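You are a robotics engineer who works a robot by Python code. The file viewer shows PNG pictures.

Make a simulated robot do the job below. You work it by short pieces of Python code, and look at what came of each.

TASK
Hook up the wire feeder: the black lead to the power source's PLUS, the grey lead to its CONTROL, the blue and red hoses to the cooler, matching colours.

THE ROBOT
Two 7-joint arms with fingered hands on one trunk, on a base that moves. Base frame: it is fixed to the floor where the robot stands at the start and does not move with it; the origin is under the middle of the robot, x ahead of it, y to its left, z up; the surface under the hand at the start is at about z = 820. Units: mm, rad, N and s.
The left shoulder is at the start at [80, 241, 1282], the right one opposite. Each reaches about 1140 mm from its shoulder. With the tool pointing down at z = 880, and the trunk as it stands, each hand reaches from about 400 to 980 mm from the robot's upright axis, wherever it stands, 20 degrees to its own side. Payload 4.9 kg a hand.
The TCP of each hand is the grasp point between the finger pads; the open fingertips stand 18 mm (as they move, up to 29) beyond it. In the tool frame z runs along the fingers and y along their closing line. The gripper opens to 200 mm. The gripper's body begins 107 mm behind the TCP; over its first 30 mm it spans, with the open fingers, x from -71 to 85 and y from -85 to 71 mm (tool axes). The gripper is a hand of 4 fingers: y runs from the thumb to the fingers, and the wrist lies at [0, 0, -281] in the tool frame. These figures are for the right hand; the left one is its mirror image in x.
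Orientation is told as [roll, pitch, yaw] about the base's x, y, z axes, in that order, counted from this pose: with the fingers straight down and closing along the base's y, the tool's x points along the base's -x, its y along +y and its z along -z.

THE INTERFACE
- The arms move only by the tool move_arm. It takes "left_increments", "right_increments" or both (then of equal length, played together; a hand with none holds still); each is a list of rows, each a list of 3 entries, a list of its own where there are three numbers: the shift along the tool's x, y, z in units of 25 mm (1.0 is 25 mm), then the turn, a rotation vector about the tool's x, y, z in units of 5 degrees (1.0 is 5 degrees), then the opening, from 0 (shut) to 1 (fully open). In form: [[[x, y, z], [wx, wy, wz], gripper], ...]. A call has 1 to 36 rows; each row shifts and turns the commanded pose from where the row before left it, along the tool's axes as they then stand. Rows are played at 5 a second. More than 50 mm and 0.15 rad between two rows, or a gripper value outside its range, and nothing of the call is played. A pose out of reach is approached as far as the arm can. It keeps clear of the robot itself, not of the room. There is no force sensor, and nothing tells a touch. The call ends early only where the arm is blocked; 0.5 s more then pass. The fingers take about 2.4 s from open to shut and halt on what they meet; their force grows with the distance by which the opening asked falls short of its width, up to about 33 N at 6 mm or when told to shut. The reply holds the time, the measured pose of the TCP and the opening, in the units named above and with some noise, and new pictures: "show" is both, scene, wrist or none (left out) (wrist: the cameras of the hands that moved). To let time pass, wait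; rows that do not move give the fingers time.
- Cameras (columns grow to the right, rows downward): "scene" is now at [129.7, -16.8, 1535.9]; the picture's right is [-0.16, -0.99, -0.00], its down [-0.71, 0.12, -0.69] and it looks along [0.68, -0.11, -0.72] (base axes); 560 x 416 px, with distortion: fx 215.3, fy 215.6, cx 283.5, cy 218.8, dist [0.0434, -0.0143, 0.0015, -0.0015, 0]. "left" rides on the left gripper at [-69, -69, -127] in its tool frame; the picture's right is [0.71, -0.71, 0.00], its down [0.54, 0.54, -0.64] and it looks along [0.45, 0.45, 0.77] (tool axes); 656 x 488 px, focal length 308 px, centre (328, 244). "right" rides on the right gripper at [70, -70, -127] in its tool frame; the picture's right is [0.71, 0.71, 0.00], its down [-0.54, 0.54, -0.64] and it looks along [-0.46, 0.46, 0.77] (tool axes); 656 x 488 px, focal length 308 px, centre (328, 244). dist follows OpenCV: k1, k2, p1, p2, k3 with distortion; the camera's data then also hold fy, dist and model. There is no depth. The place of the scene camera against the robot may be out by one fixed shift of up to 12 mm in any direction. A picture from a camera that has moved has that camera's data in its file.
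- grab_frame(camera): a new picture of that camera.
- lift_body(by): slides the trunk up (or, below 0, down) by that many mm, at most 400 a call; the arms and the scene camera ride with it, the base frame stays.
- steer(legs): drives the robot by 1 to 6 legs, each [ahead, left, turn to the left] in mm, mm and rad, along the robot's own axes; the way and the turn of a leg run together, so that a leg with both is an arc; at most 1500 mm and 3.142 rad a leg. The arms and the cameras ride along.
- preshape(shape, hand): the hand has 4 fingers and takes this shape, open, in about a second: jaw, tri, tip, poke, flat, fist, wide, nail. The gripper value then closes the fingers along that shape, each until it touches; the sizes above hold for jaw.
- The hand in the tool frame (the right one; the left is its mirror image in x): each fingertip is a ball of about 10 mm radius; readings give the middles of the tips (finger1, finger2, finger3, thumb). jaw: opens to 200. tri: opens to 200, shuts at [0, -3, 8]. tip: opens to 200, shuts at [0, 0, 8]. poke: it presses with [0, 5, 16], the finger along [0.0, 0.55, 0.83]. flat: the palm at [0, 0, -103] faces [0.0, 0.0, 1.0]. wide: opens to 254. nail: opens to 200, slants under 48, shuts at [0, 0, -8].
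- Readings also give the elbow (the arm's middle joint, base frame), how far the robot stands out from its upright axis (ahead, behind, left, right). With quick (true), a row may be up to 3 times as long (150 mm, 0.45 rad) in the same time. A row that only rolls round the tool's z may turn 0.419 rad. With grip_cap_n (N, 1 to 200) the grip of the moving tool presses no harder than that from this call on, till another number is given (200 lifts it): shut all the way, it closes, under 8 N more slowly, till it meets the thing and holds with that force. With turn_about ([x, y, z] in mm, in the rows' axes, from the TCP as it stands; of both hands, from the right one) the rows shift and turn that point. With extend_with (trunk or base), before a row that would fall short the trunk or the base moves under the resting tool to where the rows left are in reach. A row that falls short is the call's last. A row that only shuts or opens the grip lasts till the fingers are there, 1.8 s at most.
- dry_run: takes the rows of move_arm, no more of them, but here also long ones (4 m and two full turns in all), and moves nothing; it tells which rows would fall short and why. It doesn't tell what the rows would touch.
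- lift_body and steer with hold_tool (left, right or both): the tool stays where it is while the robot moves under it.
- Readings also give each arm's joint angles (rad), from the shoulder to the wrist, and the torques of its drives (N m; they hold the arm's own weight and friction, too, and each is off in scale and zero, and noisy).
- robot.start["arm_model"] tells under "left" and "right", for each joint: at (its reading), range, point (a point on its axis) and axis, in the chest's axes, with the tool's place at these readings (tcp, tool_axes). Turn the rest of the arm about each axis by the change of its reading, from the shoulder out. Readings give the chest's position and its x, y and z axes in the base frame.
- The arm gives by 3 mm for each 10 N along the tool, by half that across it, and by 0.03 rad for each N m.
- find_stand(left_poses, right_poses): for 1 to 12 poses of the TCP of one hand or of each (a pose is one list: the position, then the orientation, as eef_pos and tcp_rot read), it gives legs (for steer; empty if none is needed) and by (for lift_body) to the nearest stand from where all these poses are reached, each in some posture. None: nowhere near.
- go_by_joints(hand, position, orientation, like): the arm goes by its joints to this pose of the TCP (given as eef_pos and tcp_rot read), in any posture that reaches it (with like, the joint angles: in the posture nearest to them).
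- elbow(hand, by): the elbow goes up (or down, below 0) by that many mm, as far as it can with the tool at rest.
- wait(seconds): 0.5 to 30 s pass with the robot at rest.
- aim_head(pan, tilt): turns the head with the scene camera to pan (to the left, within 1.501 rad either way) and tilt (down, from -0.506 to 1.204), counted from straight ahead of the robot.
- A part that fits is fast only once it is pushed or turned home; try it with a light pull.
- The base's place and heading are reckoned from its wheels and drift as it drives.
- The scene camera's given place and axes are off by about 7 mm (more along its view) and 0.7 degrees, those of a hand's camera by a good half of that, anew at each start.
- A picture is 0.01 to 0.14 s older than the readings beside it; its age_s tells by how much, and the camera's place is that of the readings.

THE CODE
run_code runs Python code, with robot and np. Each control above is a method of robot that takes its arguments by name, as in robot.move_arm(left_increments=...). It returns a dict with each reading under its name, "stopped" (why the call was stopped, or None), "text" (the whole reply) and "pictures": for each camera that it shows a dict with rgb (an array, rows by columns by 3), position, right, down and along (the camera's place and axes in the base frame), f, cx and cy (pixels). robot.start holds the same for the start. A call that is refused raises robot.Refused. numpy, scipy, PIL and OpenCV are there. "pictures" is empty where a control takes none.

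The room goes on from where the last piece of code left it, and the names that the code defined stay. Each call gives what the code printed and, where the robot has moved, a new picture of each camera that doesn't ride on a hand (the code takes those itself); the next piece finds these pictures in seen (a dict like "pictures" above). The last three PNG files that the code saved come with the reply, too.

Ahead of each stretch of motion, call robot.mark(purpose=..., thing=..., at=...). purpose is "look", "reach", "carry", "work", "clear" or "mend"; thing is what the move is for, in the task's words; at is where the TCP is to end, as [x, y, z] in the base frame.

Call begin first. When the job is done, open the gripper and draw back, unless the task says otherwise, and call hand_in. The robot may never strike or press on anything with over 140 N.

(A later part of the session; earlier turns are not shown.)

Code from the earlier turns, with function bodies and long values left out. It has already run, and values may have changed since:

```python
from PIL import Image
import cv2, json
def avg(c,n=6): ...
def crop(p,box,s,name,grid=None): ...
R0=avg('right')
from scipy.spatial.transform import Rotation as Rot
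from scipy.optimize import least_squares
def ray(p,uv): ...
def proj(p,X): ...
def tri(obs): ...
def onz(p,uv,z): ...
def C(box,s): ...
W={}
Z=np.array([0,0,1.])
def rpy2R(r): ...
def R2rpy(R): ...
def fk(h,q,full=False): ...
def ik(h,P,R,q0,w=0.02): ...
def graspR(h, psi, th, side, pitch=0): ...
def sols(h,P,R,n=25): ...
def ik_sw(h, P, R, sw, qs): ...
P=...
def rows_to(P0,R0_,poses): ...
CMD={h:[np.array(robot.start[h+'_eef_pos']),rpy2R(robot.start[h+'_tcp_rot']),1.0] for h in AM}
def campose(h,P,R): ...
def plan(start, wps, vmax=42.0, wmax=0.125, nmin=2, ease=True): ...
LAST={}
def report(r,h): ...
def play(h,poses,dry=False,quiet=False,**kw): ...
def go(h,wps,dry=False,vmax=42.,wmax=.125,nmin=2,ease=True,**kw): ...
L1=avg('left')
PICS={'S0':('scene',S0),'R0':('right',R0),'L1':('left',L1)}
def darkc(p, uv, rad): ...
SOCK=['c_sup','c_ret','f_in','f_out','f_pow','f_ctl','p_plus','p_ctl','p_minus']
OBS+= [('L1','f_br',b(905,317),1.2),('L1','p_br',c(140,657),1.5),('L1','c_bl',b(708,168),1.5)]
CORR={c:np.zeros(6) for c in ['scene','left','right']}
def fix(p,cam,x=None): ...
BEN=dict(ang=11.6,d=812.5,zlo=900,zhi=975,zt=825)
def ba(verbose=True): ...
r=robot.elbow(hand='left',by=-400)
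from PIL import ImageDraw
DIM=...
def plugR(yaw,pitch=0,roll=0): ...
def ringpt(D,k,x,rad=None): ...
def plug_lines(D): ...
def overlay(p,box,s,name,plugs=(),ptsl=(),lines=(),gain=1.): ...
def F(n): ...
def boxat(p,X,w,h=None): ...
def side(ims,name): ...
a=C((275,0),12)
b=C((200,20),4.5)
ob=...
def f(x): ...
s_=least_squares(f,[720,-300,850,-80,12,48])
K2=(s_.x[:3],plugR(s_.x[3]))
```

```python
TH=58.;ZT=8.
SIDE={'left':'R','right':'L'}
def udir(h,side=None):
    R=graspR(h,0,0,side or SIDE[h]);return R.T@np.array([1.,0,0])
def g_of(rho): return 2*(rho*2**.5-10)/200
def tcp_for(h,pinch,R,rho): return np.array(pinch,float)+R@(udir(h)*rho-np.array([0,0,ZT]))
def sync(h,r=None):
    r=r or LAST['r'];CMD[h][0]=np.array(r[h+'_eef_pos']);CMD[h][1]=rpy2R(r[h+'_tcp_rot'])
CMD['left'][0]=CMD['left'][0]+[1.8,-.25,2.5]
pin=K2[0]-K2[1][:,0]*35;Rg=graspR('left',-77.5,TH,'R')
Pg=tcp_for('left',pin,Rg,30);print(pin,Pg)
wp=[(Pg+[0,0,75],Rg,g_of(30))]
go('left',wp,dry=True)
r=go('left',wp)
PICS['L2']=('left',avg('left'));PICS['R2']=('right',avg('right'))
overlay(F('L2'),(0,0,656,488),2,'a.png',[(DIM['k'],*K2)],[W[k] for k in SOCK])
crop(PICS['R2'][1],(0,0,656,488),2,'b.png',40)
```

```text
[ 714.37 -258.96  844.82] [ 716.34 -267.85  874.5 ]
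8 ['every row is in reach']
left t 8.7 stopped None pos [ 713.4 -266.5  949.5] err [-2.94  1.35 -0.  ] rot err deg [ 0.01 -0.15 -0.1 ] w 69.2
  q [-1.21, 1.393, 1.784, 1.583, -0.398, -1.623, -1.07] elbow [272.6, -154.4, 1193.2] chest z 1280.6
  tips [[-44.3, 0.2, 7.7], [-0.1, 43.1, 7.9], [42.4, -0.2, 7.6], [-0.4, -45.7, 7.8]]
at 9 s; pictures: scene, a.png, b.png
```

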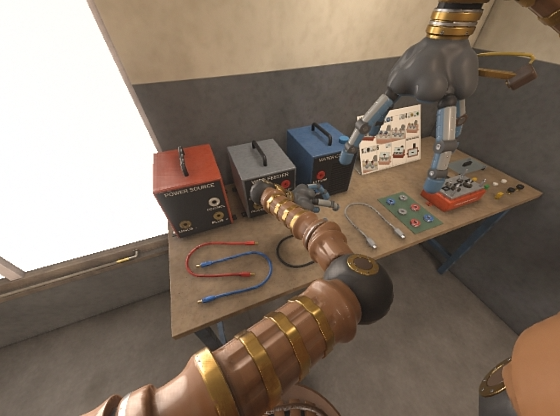

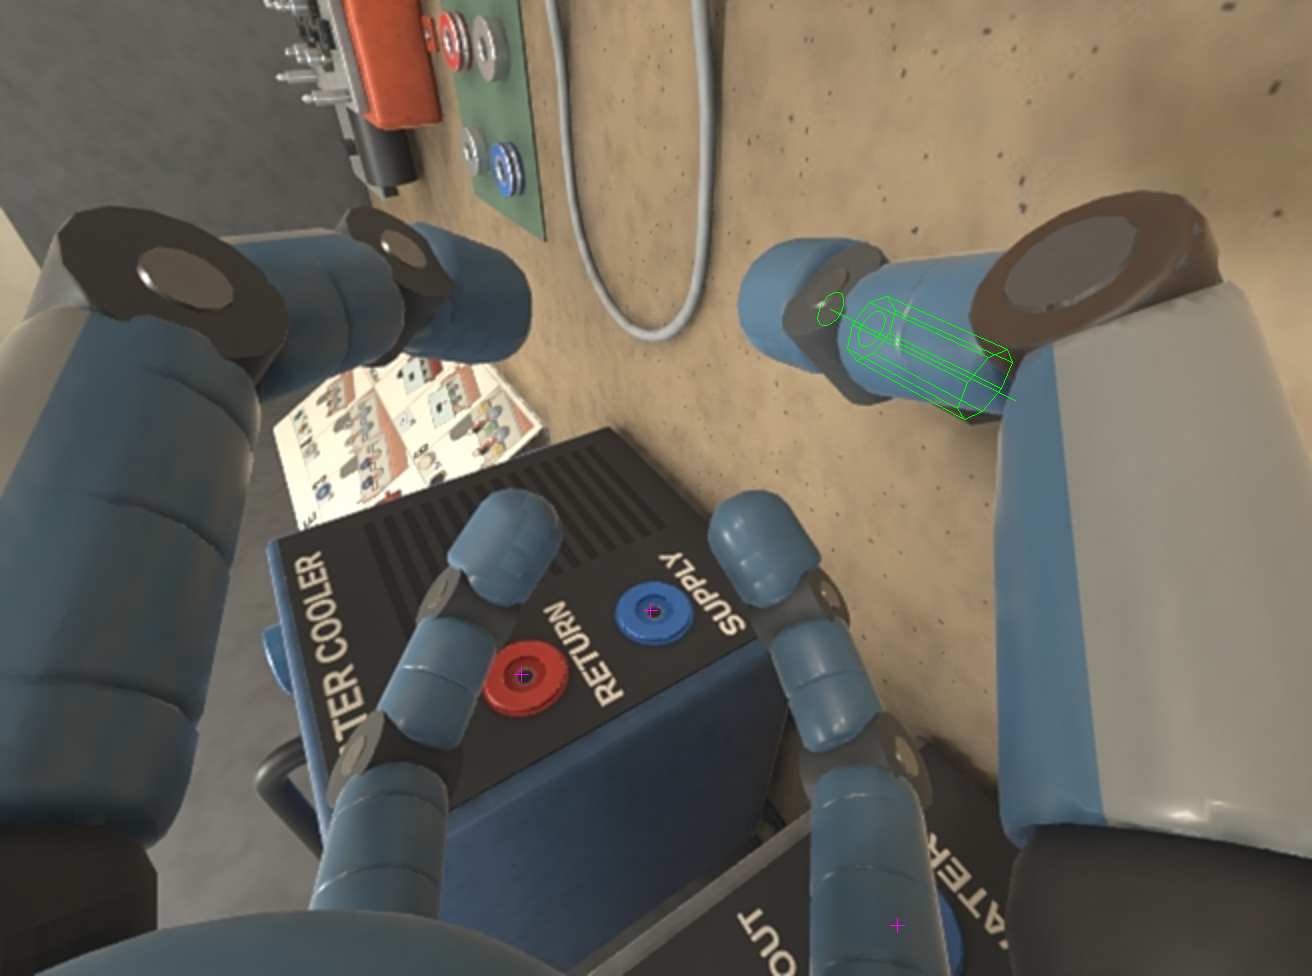

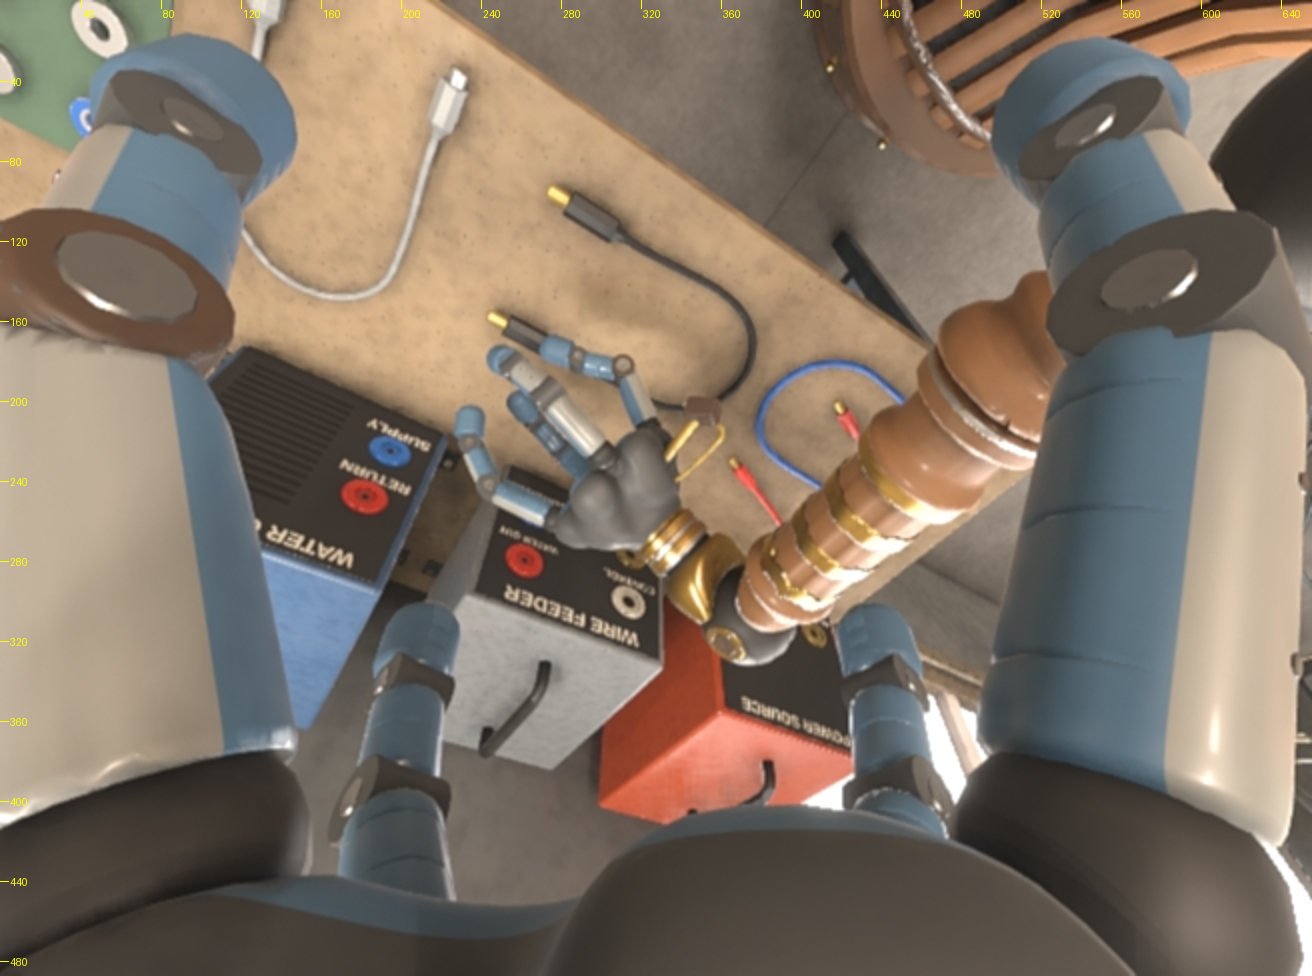

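```python
crop(PICS['R2'][1],(220,150,380,300),8,'a.png',10)
crop(PICS['L2'][1],(220,220,480,480),5,'b.png',20)
crop(PICS['L2'][1],(360,80,640,260),5,'c.png',20)
rL2=r
```

```text
at 9 s; pictures: a.png, b.png, c.png
```

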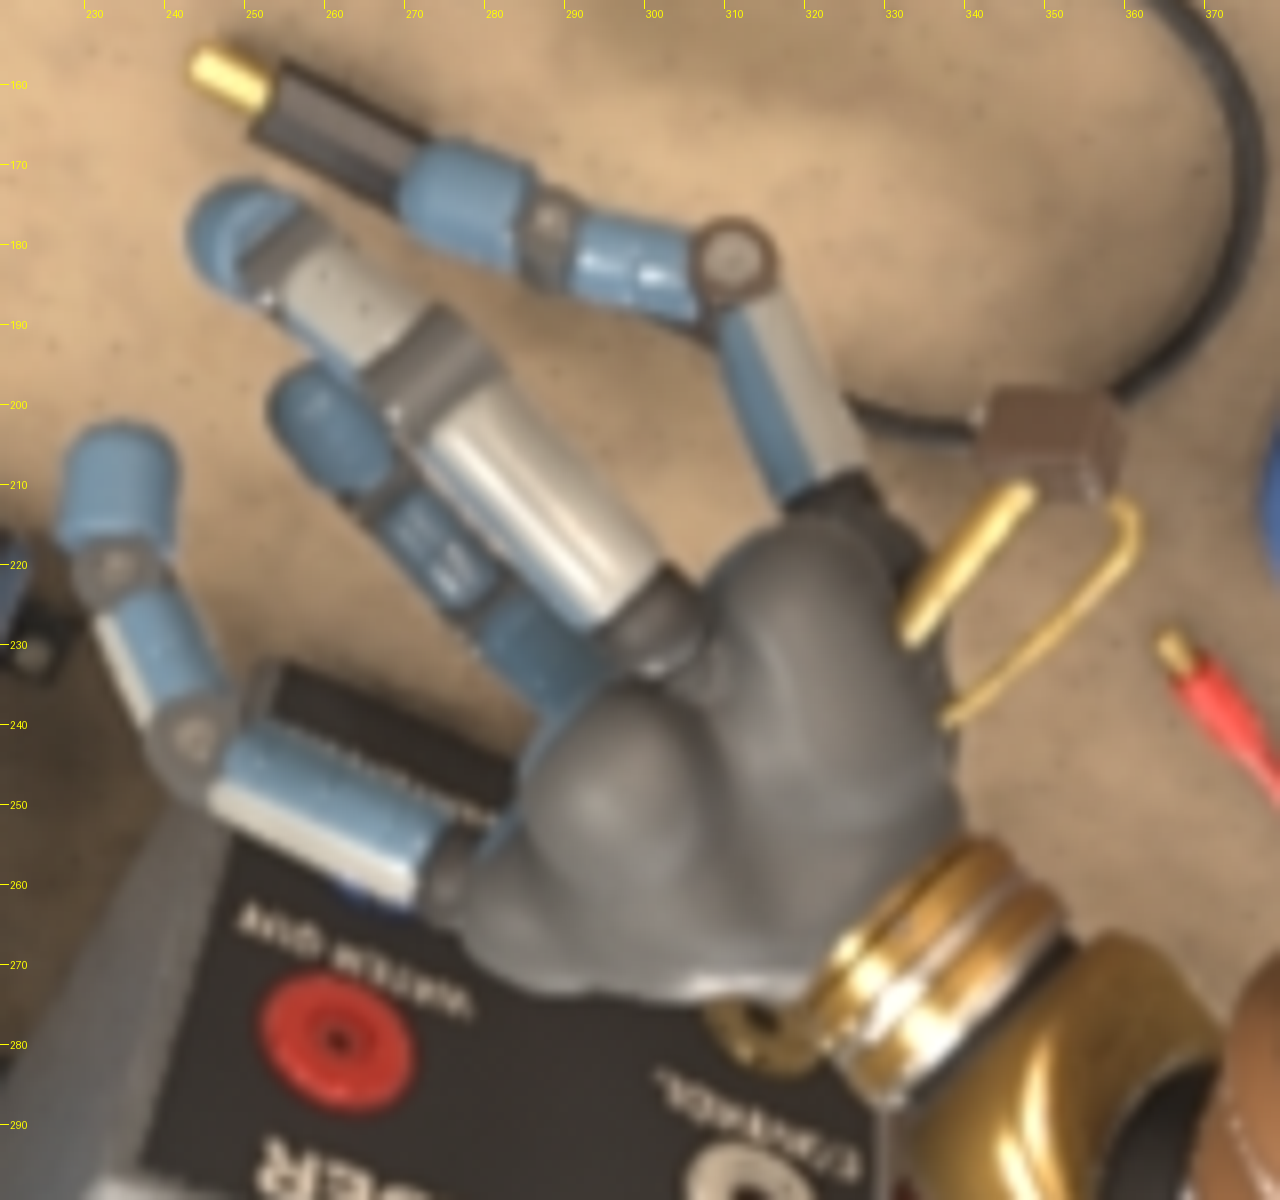

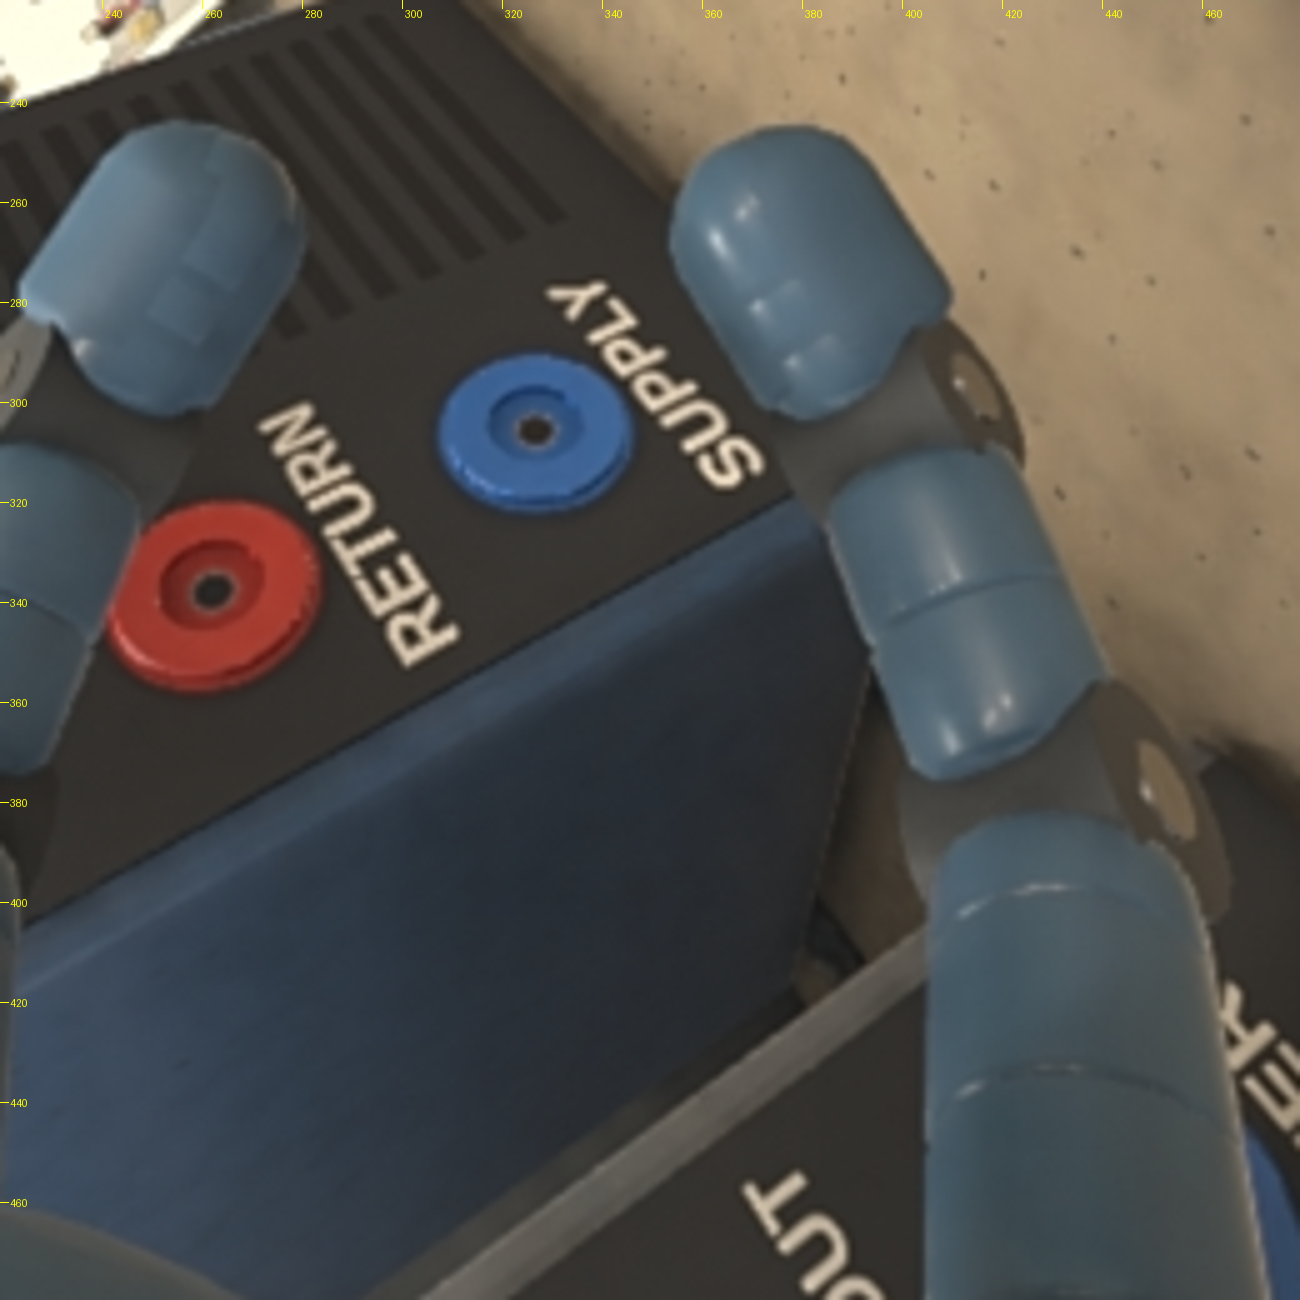

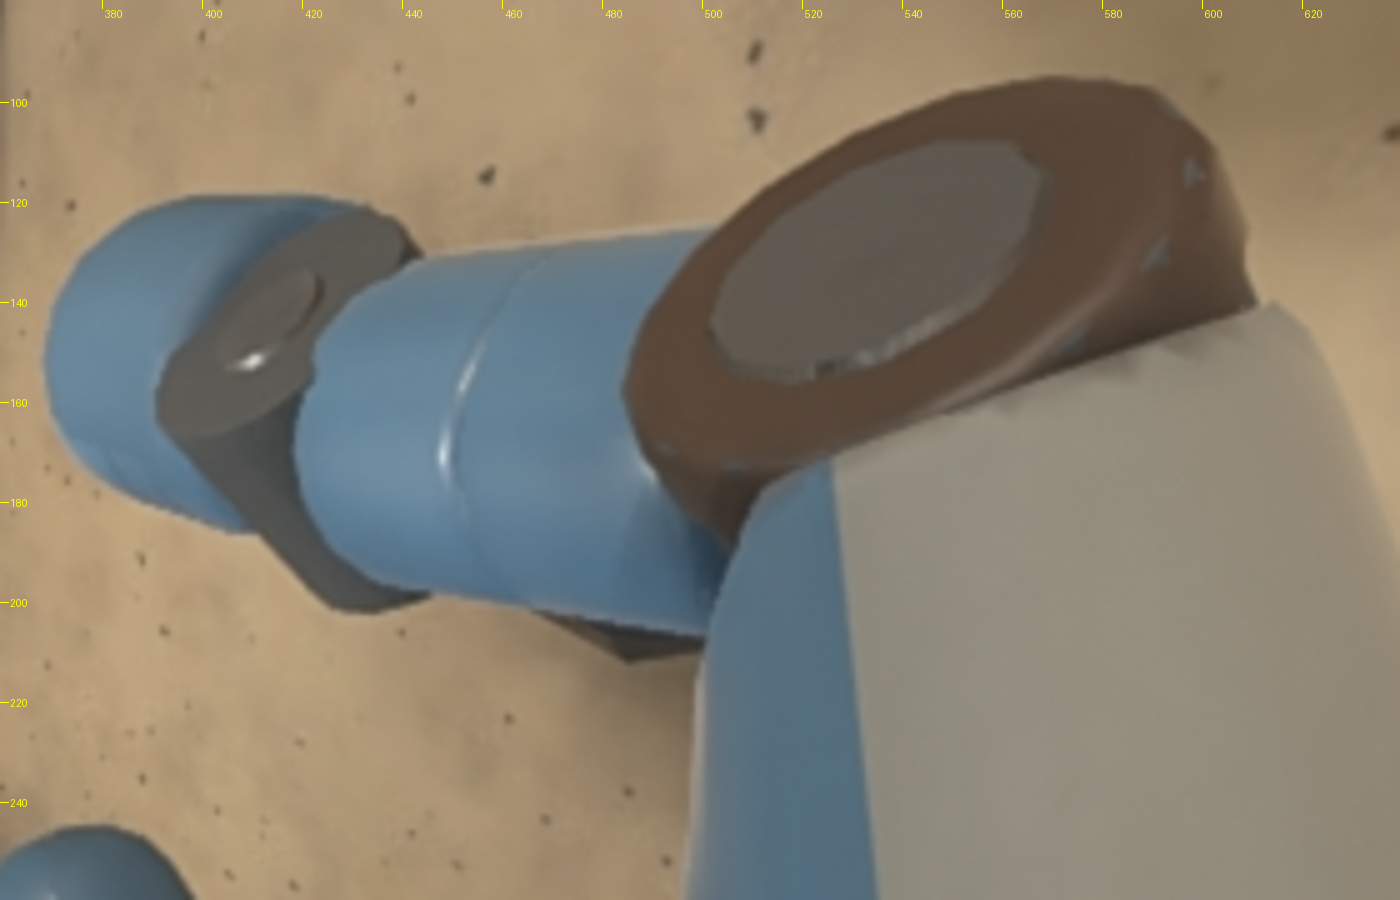

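```python
b=C((220,220),5)
for k,uv,rad in [('c_sup',b(535,430),7),('c_ret',b(212,591),8)]:
    u2,d=darkc(PICS['L2'][1],uv,rad);print(k,np.array(u2)-uv,d);OBS.append(('L2',k,u2,.25))
a=C((275,0),12);b=C((200,20),4.5)
OBS+=[('L1','k2sh',proj(F('L1'),K2[0]),.4),('R0','k2sh',b(241,640),.4)];W['k2sh']=K2[0].copy()
ba()
def pose(r,h): return np.array(r[h+'_eef_pos']),rpy2R(r[h+'_tcp_rot'])
Pt,Rt=pose(rL2,'left')
a=C((220,150),8);c=C((360,80),5)
for nm,u,v in [('th mid',a(735,258),c(875,255)),('th dist',a(552,217),c(272,318)),('f2 mid',a(193,740),(172,379.5)),('f2 dist',a(115,567),(218.5,298.5))]:
    X,e=tri([(F('R2'),u),(F('L2'),v)]);print(nm,Rt.T@(X-Pt),e)
def circles(im,p,box,s,Xs,rad,col=(255,255,0)):
    d=ImageDraw.Draw(im)
    for X in Xs:
        v=X-p['position'];v/=np.linalg.norm(v);e1=np.cross(v,Z+[.01,0,0]);e1/=np.linalg.norm(e1);e2=np.cross(v,e1)
        d.line([tuple((proj(p,X+rad*(np.cos(t)*e1+np.sin(t)*e2))-box[:2]+.5)*s) for t in np.linspace(0,2*np.pi,30)],fill=col)
    return im
tips=[Pt+Rt@np.array(t) for t in rL2['left_fingertips']]
bx=(180,90,460,330);i1=circles(overlay(F('L2'),bx,3,None),F('L2'),bx,3,tips,10)
bx=(220,150,310,240);i2=circles(overlay(F('R2'),bx,8,None),F('R2'),bx,8,tips,10)
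side([i1,i2],'a.png')
```

```text
c_sup [0.1  0.16] 6.191643313148803
c_ret [0.2  0.12] 7.081927805466074
{'ang': 12.6, 'd': 809.03, 'zlo': 904.47, 'zhi': 978.45, 'zt': 839.63} sd [0.2  2.68 2.77 2.48 3.82]
{'scene': array([ 0.31, -2.57,  7.7 , -0.03, -0.27,  0.14]), 'left': array([-0.72, -0.44, 10.41, -0.13,  0.08,  0.01]), 'right': array([ 1.24, -0.2 , -0.83,  0.02,  0.13,  0.03])}
L1 rms px 0.36; L2 rms px 0.03; R0 rms px 0.23; S0 rms px 0.22; 
bad []
c_sup [ 897.56 -306.49  904.49] sd [3.3  2.12 2.75]
c_ret [ 897.55 -306.67  978.39] sd [3.26 2.02 2.47]
f_in [ 860.94 -142.81  904.47] sd [2.87 2.13 2.78]
f_out [ 860.98 -143.05  978.45] sd [2.84 2.05 2.49]
f_pow [832.97 -17.55 904.48] sd [2.64 2.38 2.78]
f_ctl [833.   -17.67 978.48] sd [2.61 2.32 2.5 ]
p_plus [796.27 146.45 904.46] sd [2.48 2.98 2.78]
p_ctl [796.29 146.38 978.48] sd [2.47 2.95 2.5 ]
p_minus [768.2  271.77 904.45] sd [2.49 3.5  2.78]
th mid [-18.69 -77.44 -54.62] [0.016223342100565218, 0.016223342100599746]
th dist [-17.18 -55.56 -19.2 ] [0.38627016189673097, 0.3862701618967475]
f2 mid [-20.17  79.93 -52.79] [0.3325724011282506, 0.332572401128046]
f2 dist [-17.44  66.08 -12.99] [0.6018156904406541, 0.6018156904407073]
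at 9 s; pictures: a.png
```

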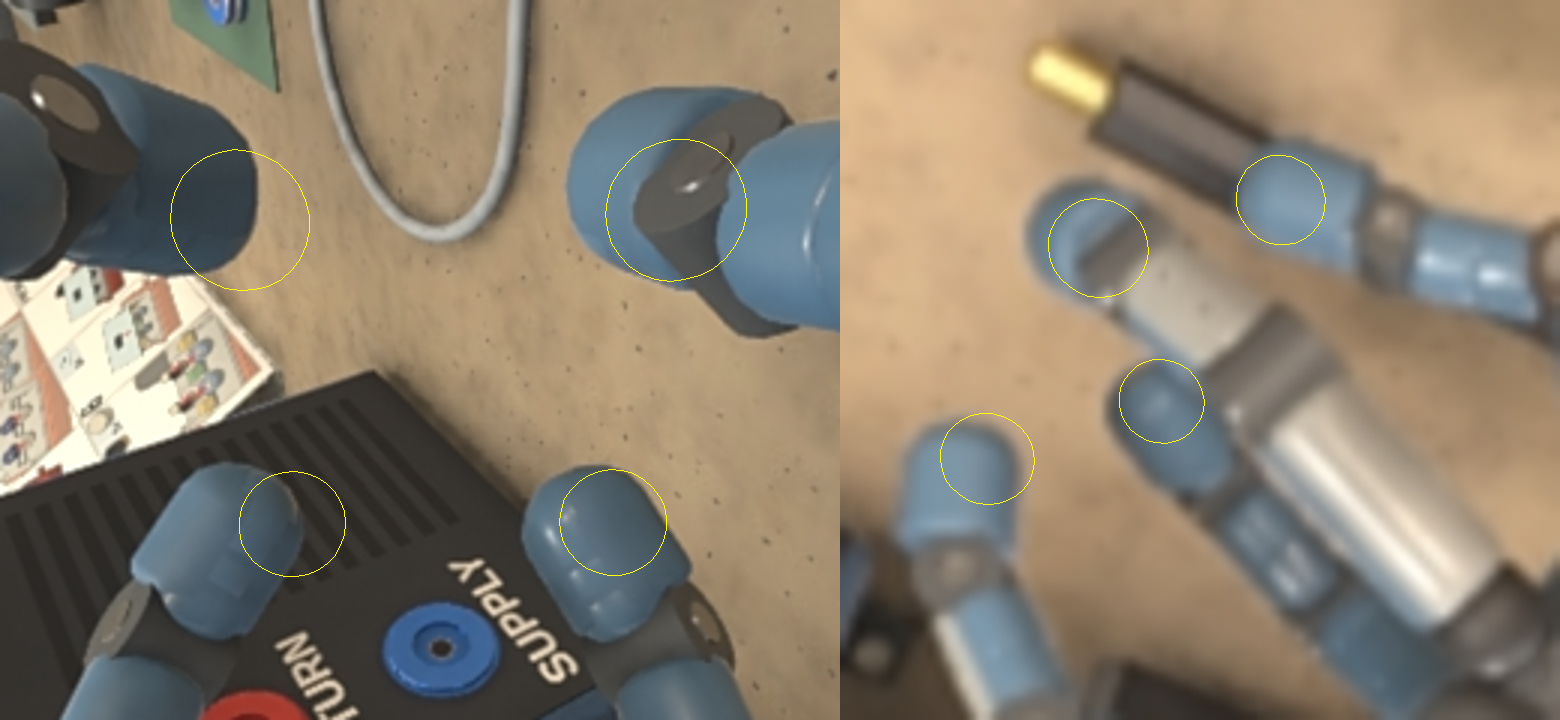

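```python
r=robot.wait(seconds=0.5);LAST['r']=r;report(r,'left');rL2=r
print(PICS['L2'][1]['position'],PICS['L2'][1]['along'])
Lb=avg('left');print(Lb['position'],Lb['along'],np.abs(Lb['rgb'].astype(float)-PICS['L2'][1]['rgb']).mean())
Pt,Rt=pose(r,'left');print('cam in tool',Rt.T@(Lb['position']-Pt),Rt.T@Lb['along']*1000,Rt.T@Lb['right']*1000)
tips=[Pt+Rt@np.array(t) for t in r['left_fingertips']]
bx=(180,90,460,330);p=fix(Lb,'left');i1=circles(overlay(p,bx,3,None),p,bx,3,tips,10)
i2=circles(overlay(Lb,bx,3,None),Lb,bx,3,tips,10)
side([i1,i2],'a.png')
```

```text
left t 9.2 stopped None pos [ 713.5 -266.2  949.4] err [-2.84  1.65 -0.1 ] rot err deg [-0.03  0.04 -0.17] w 61.7
  q [-1.21, 1.393, 1.784, 1.585, -0.398, -1.621, -1.07] elbow [272.6, -154.4, 1193.2] chest z 1280.6
  tips [[-36.9, 0.0, 6.6], [0.2, 36.9, 6.7], [35.7, 0.1, 7.0], [-0.1, -39.5, 7.3]]
[ 594.9 -182.6 1017.5] [ 0.77 -0.5  -0.4 ]
[ 594.8 -182.5 1017.4] [ 0.77 -0.5  -0.4 ] 9.962096411435425
cam in tool [ -70.02  -68.77 -126.84] [455.45 456.8  764.13] [ 709.41 -704.81   -1.43]
at 9 s; pictures: scene, a.png
```

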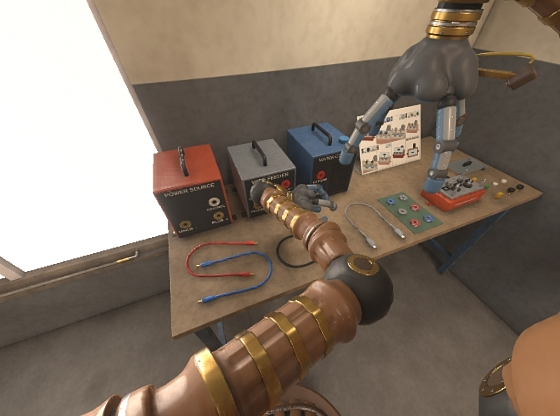

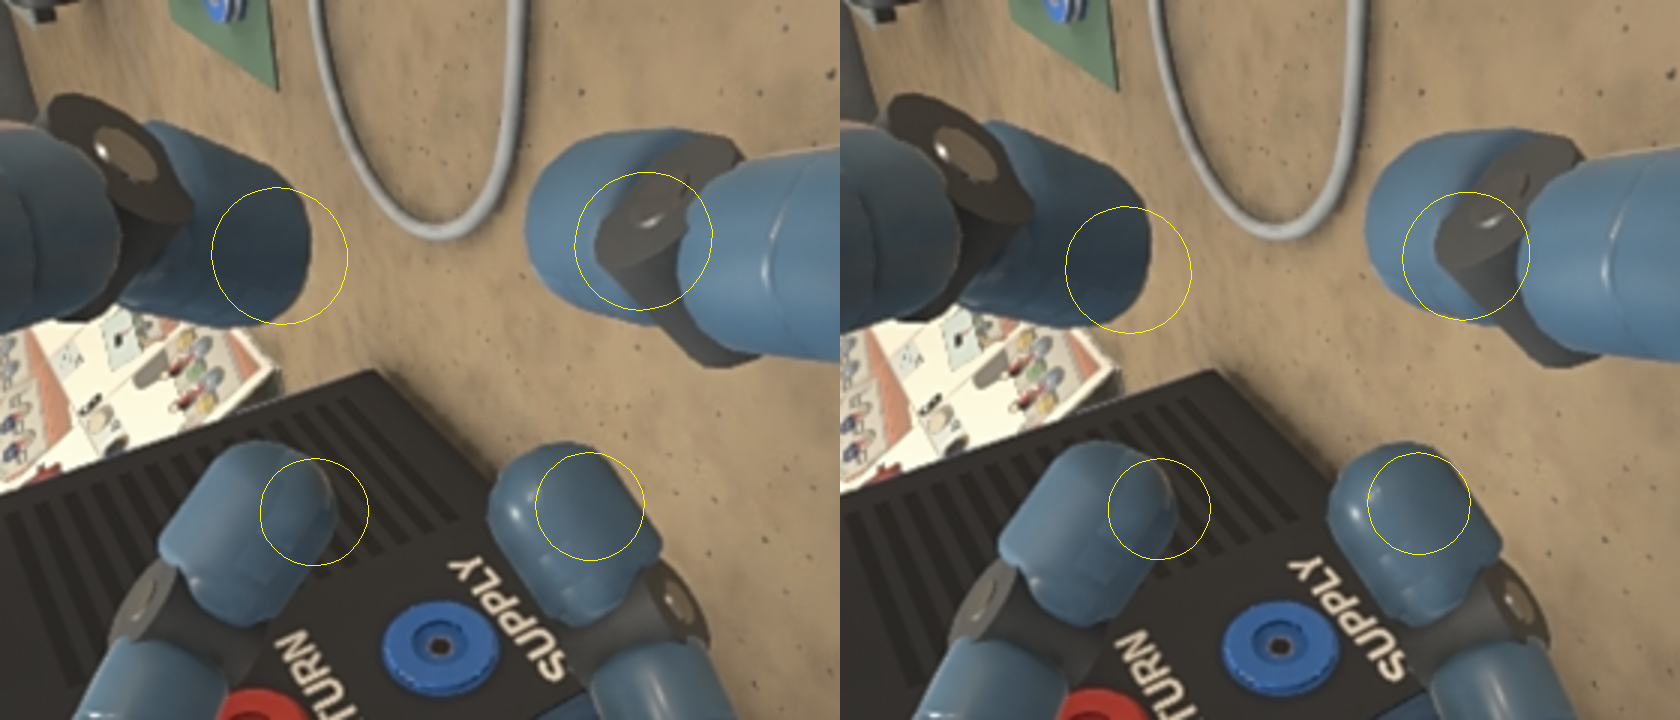

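```python
PICS['L2']=('left',Lb)
def projN(p,X):
    v=X-p['position'];c=np.stack([v@p['right'],v@p['down'],v@p['along']],-1);z=np.maximum(c[...,2],1e-3);x,y=c[...,0]/z,c[...,1]/z
    if 'dist' in p:
        k1,k2,p1,p2,k3=p['dist'];r2=x*x+y*y;k=1+k1*r2+k2*r2*r2
        x,y=x*k+2*p1*x*y+p2*(r2+2*x*x),y*k+p1*(r2+2*y*y)+2*p2*x*y
        return np.stack([p['cx']+p['f']*x,p['cy']+p['fy']*y],-1)
    return np.stack([p['cx']+p['f']*x,p['cy']+p['f']*y],-1)
proj=lambda p,X:projN(p,np.array(X,float))
def NT():
    a=np.radians(BEN['ang']);return np.array([np.cos(a),np.sin(a),0]),np.array([-np.sin(a),np.cos(a),0])
def rect(p,O,e1,e2,w,h,res):
    jj,ii=np.meshgrid(np.arange(w),np.arange(h));X=O+jj[...,None]*res*e1+ii[...,None]*res*e2
    uv=projN(p,X).astype(np.float32);return cv2.remap(p['rgb'],uv[...,0],uv[...,1],cv2.INTER_CUBIC)
def plane(kind):
    n,t=NT()
    if kind=='table': return n*900+t*200+Z*BEN['zt'],-t,-n,1100,500
    return n*(BEN['d']+3)+t*180+Z*1100,-t,-Z,880,270
res=1.
for kind,nm in [('table','a.png'),('panel','b.png')]:
    O,e1,e2,w,h=plane(kind);ims=[rect(F(k),O,e1,e2,w,h,res) for k in ['L1','L2','R0']]
    Image.fromarray(np.vstack(ims)).save(nm)
```

```text
at 9 s; pictures: a.png, b.png
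```

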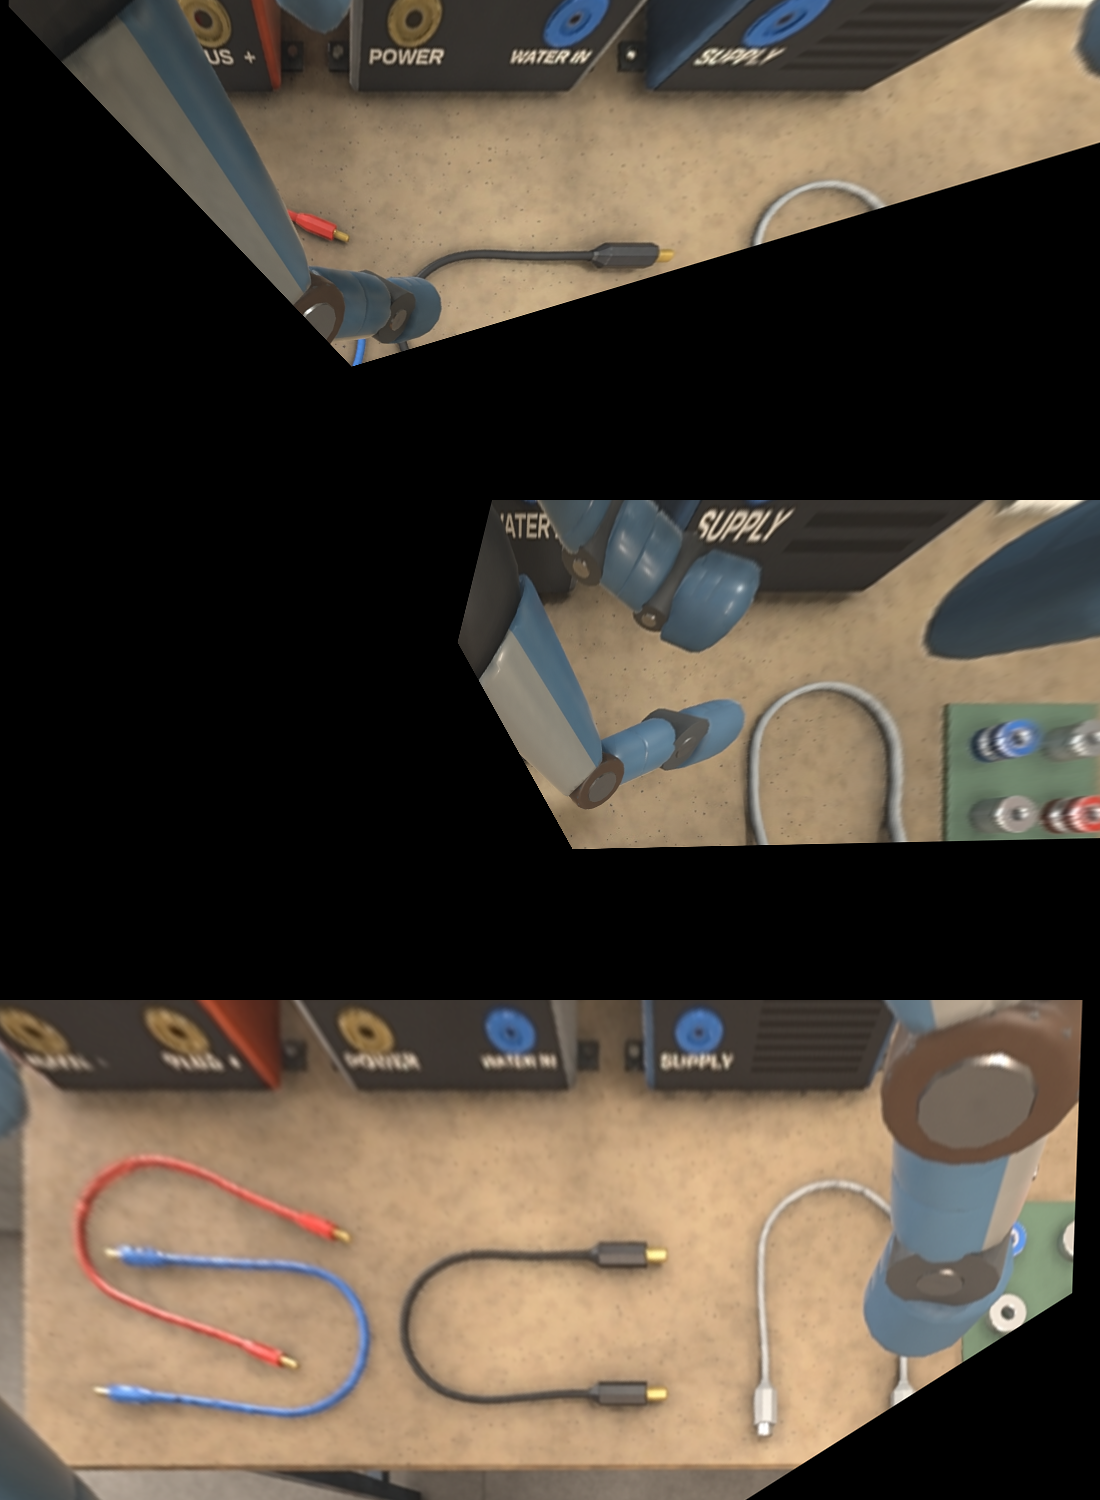

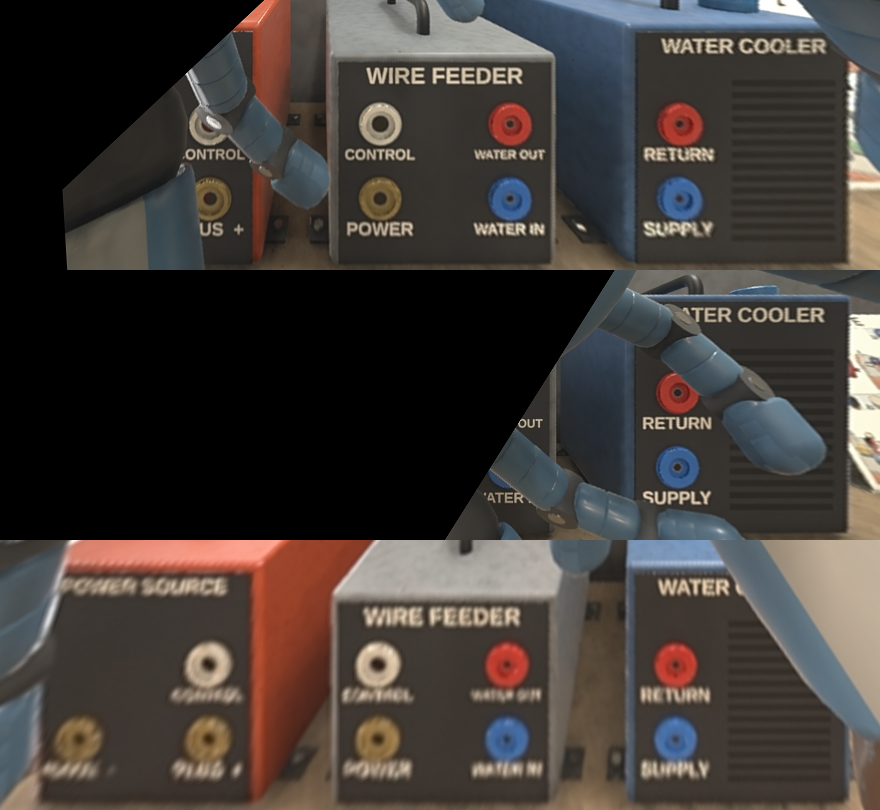

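```python
def rayN(p,uv):
    uv=np.asarray(uv,float).reshape(-1,2)
    if 'dist' in p:
        K=np.array([[p['f'],0,p['cx']],[0,p['fy'],p['cy']],[0,0,1]]);xy=cv2.undistortPoints(uv.reshape(-1,1,2),K,np.array(p['dist'])).reshape(-1,2)
    else: xy=(uv-[p['cx'],p['cy']])/p['f']
    return xy[:,:1]*p['right']+xy[:,1:]*p['down']+p['along']
def hit(p,uv,n,d):
    D=rayN(p,uv);return p['position']+D*((d-p['position']@n)/(D@n))[:,None]
MATCH={}
BEN['dp']=BEN['d']
def plane(kind):
    n,t=NT()
    if kind=='table': return n*(BEN['dp']-8)+t*200+Z*BEN['zt'],-t,-n,1100,360
    return n*BEN['dp']+t*180+Z*1075,-t,-Z,880,230
def match(ka,kb,kind,sig=1.2,half=14,srch=12,thr=.72):
    O,e1,e2,w,h=plane(kind);pa,pb=F(ka),F(kb);A,B=[rect(p,O,e1,e2,w,h,1.) for p in (pa,pb)]
    def ok(I):
        I=I.astype(float)
        if kind=='table': m=(I[...,0]>I[...,2]*1.12)&(I[...,0]<I[...,1]*1.35)&(I[...,0]>85)&(I[...,1]>I[...,2]*1.08)
        else: m=(I.sum(2)>20)&(I[...,2]<I[...,0]*1.08)&(I[...,0]<I[...,2]*1.38)
        return cv2.blur(m.astype(np.float32),(2*half+5,2*half+5))>.985
    def hp(I):
        g=I.astype(np.float32).mean(2);return cv2.GaussianBlur(g,(0,0),sig)-cv2.GaussianBlur(g,(0,0),6)
    a,b=hp(A),hp(B);m=ok(A)&ok(B);e=half+srch+1;m[:e]=m[-e:]=0;m[:,:e]=m[:,-e:]=0
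    cs=cv2.goodFeaturesToTrack(a,250,.02 if kind=='table' else .12,13,mask=m.astype(np.uint8),blockSize=9)
    out=[]
    for x,y in ([] if cs is None else cs.reshape(-1,2).astype(int)):
        rr=cv2.matchTemplate(b[y-half-srch:y+half+srch+1,x-half-srch:x+half+srch+1],a[y-half:y+half+1,x-half:x+half+1],cv2.TM_CCOEFF_NORMED)
        j,i=np.unravel_index(rr.argmax(),rr.shape)
        if rr[j,i]<thr or min(i,j)==0 or max(i,j)==2*srch: continue
        sp=lambda l,c,r:.5*(l-r)/(l-2*c+r)
        dx,dy=i-srch+sp(*rr[j,i-1:i+2]),j-srch+sp(*rr[j-1:j+2,i])
        out.append(np.r_[projN(pa,O+x*e1+y*e2),projN(pb,O+(x+dx)*e1+(y+dy)*e2),x,y,dx,dy])
    out=np.array(out).reshape(-1,8)
    if len(out)>=3:
        X=np.c_[np.ones(len(out)),out[:,4:6]/300];keep=np.linalg.norm(out[:,6:]-np.median(out[:,6:],0),axis=1)<5
        if keep.sum()>8:
            for _ in range(3): keep=np.linalg.norm(X@np.linalg.lstsq(X[keep],out[keep,6:],rcond=None)[0]-out[:,6:],axis=1)<1.5
        out=out[keep];MATCH[ka,kb,kind]=out[:,:4]
    print(ka,kb,kind,len(out),np.median(out[:,6:],0) if len(out) else '')
n_,t_=NT();LS={k:float(W[k]@t_) for k in SOCK};HI=('c_ret','f_out','f_ctl','p_ctl')
COL={'c_sup':0,'c_ret':0,'f_in':1,'f_out':1,'f_pow':2,'f_ctl':2,'p_plus':3,'p_ctl':3,'p_minus':4}
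LC=np.array([LS[k] for k in ['c_sup','f_in','f_pow','p_plus','p_minus']])
SG={'scene':np.r_[6,6,10,.5,.5,.5],'left':np.r_[3,3,6,.45,.45,.45],'right':np.r_[3,3,6,.45,.45,.45]}
PE={};EXTRA=[]
def ba():
    global LC
    so=[o for o in OBS if o[1] in SOCK];pn=sorted({o[0] for o in so}|{k for m in MATCH for k in m[:2]});cams=list(CORR);bk=['ang','d','zlo','zhi','zt','dp']
    x0=np.r_[np.concatenate([CORR[c] for c in cams]),[BEN[k] for k in bk],LC,np.zeros(6*len(pn))]
    def un(x): return {c:x[6*i:6*i+6] for i,c in enumerate(cams)},x[18:24],x[24:29],dict(zip(pn,x[29:].reshape(-1,6)))
    def f(x,parts=False):
        cr,(ang,d,zlo,zhi,zt,dp),lc,pe=un(x);a=np.radians(ang);n=np.array([np.cos(a),np.sin(a),0]);t=np.cross(Z,n)
        cp={k:fix(PICS[k][1],PICS[k][0],cr[PICS[k][0]]+pe[k]) for k in pn}
        r={'sock':np.concatenate([(projN(cp[k],n*d+t*lc[COL[nm]]+Z*(zhi if nm in HI else zlo))-uv)/s for k,nm,uv,s in so])}
        for (ka,kb,kind),m in MATCH.items():
            nn,dd=(Z,zt) if kind=='table' else (n,dp);Xa,Xb=hit(cp[ka],m[:,:2],nn,dd),hit(cp[kb],m[:,2:],nn,dd)
            ea,eb=projN(cp[kb],Xa)-m[:,2:],projN(cp[ka],Xb)-m[:,:2];r[ka,kb,kind]=(ea if np.linalg.norm(Xa-cp[kb]['position'],axis=1).mean()>np.linalg.norm(Xa-cp[ka]['position'],axis=1).mean() else eb).ravel()/.4
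        r['prior']=np.concatenate([cr[c]/SG[c] for c in cams]+[pe[k]/np.r_[.25,.25,.25,.05,.05,.05] for k in pn])
        for i,e in enumerate(EXTRA): r['x%d'%i]=e(cr)
        return r if parts else np.concatenate(list(r.values()))
    s=least_squares(f,x0,loss='soft_l1',f_scale=2.,max_nfev=30);cr,bn,LC,pe=un(s.x);CORR.update(cr);BEN.update(zip(bk,bn));PE.update(pe)
    sd=np.sqrt(np.diag(np.linalg.inv(s.jac.T@s.jac)));n,t=NT()
    for k in SOCK: W[k]=n*BEN['d']+t*LC[COL[k]]+Z*BEN['zhi' if k in HI else 'zlo']
    print({k:round(float(BEN[k]),2) for k in bk},'sd',sd[18:24],'l',LC)
    for i,c in enumerate(cams): print(' ',c,CORR[c],'sd',sd[6*i:6*i+6])
    print('  rms',{k:round(float(np.sqrt(np.mean(v**2))),2) for k,v in f(s.x,True).items()})
for it in range(2):
    for ka,kb,sg in [('L1','L2',1.2),('L1','R0',2.),('L2','R0',2.)]:
        for kind in ['table','panel']: match(ka,kb,kind,sg)
    ba()
```

```text
L1 L2 table 41 [-1.34  3.92]
L1 L2 panel 1 [-0.55  0.28]
L1 R0 table 162 [7.66 0.17]
L1 R0 panel 6 [ 0.22 -0.15]
L2 R0 table 26 [ 8.94 -3.24]
L2 R0 panel 0 
{'ang': 12.83, 'd': 808.96, 'zlo': 901.99, 'zhi': 976.2, 'zt': 827.82, 'dp': 809.39} sd [0.17 2.85 2.97 2.69 3.25 2.89] l [-499.31 -331.42 -202.85  -34.67   93.67]
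  scene [ 1.05 -1.94  9.66 -0.04 -0.27 -0.01] sd [4.38 4.67 2.89 0.29 0.28 0.18]
  left [-0.97 -1.27 12.43 -0.13  0.27 -0.18] sd [2.58 2.22 1.61 0.13 0.1  0.1 ]
  right [ 0.78  0.22 -1.03  0.18  0.09 -0.08] sd [1.61 2.21 1.23 0.14 0.16 0.14]
  rms {'sock': 0.38, ('L1', 'L2', 'table'): 0.47, ('L1', 'L2', 'panel'): 0.17, ('L1', 'R0', 'table'): 0.35, ('L1', 'R0', 'panel'): 0.28, ('L2', 'R0', 'table'): 0.46, 'prior': 0.44}
L1 L2 table 39 [0.33 0.46]
L1 L2 panel 2 [ 2.72 -5.35]
L1 R0 table 158 [0.09 0.11]
L1 R0 panel 6 [0.54 0.03]
L2 R0 table 69 [-0.07 -0.1 ]
L2 R0 panel 0 
{'ang': 12.85, 'd': 809.09, 'zlo': 901.64, 'zhi': 975.83, 'zt': 827.46, 'dp': 809.53} sd [0.16 2.87 2.92 2.65 3.2  2.92] l [-499.82 -331.98 -203.45  -35.36   92.76]
  scene [ 0.97 -1.95 10.68 -0.03 -0.25 -0.02] sd [4.37 4.67 2.88 0.29 0.28 0.18]
  left [-0.97 -1.53 13.01 -0.16  0.28 -0.2 ] sd [2.58 2.21 1.6  0.14 0.1  0.09]
  right [ 0.67  0.41 -0.5   0.21  0.07 -0.08] sd [1.53 2.22 1.19 0.13 0.16 0.14]
  rms {'sock': 0.4, ('L1', 'L2', 'table'): 0.38, ('L1', 'L2', 'panel'): 0.28, ('L1', 'R0', 'table'): 0.31, ('L1', 'R0', 'panel'): 0.17, ('L2', 'R0', 'table'): 0.42, 'prior': 0.51}
at 9 s; pictures: none, as the robot has not moved
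```

```python
PICS['L0']=('left',P['left'])
def multi(p,cs,half,s,name,cols=4,gain=1):
    ims=[]
    for c_ in cs:
        bx=(int(c_[0])-half,int(c_[1])-half,int(c_[0])+half,int(c_[1])+half)
        im=overlay(p,bx,s,None,gain=gain);d=ImageDraw.Draw(im);d.text((3,3),str(bx[:2]),fill=(255,255,0));x=(c_[0]-bx[0]+.5)*s;y=(c_[1]-bx[1]+.5)*s
        d.line([(x-6,y),(x+6,y)],fill=(255,0,255));d.line([(x,y-6),(x,y+6)],fill=(255,0,255));ims.append(im)
    w=ims[0].width;im=Image.new('RGB',(w*cols,w*((len(ims)+cols-1)//cols)))
    for i,m in enumerate(ims): im.paste(m,(w*(i%cols),w*(i//cols)))
    im.save(name)
multi(R0,[(97,60),(543,62),(62,138),(575,139),(188,340),(456,337),(176,398),(470,397)],40,5,'a.png',gain=1.3)
multi(P['left'],[(50,18),(578,15),(10,100),(620,100),(175,337),(462,342),(160,397),(478,405)],40,5,'b.png')
multi(L1,[(68,35),(535,49),(10,110),(635,100),(179,335),(458,341),(151,411),(480,411)],40,5,'c.png',gain=1.3)
```

```text
Traceback (most recent call last):
  File "code22", line 1, in <module>
    PICS['L0']=('left',P['left'])
                       ~^^^^^^^^
TypeError: tuple indices must be integers or slices, not str
at 9 s; pictures: none, as the robot has not moved
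```

```python
L0=dict(rgb=np.array(Image.open('l.png')))
def multi(p,cs,half,s,name,cols=4,gain=1):
    ims=[]
    for c_ in cs:
        bx=(int(c_[0])-half,int(c_[1])-half,int(c_[0])+half,int(c_[1])+half)
        im=overlay(p,bx,s,None,gain=gain);d=ImageDraw.Draw(im);d.text((3,3),str(bx[:2]),fill=(255,255,0));x=(c_[0]-bx[0]+.5)*s;y=(c_[1]-bx[1]+.5)*s
        d.line([(x-6,y),(x+6,y)],fill=(255,0,255));d.line([(x,y-6),(x,y+6)],fill=(255,0,255));ims.append(im)
    w=ims[0].width;im=Image.new('RGB',(w*cols,w*((len(ims)+cols-1)//cols)))
    for i,m in enumerate(ims): im.paste(m,(w*(i%cols),w*(i//cols)))
    im.save(name)
multi(R0,[(97,60),(543,62),(62,138),(575,139),(188,340),(456,337),(176,398),(470,397)],40,5,'a.png',gain=1.3)
multi(L0,[(50,18),(578,15),(10,100),(620,100),(175,337),(462,342),(160,397),(478,405)],40,5,'b.png')
multi(L1,[(68,35),(535,49),(10,110),(635,100),(179,335),(458,341),(151,411),(480,411)],40,5,'c.png',gain=1.3)
```

```text
at 9 s; pictures: a.png, b.png, c.png
```

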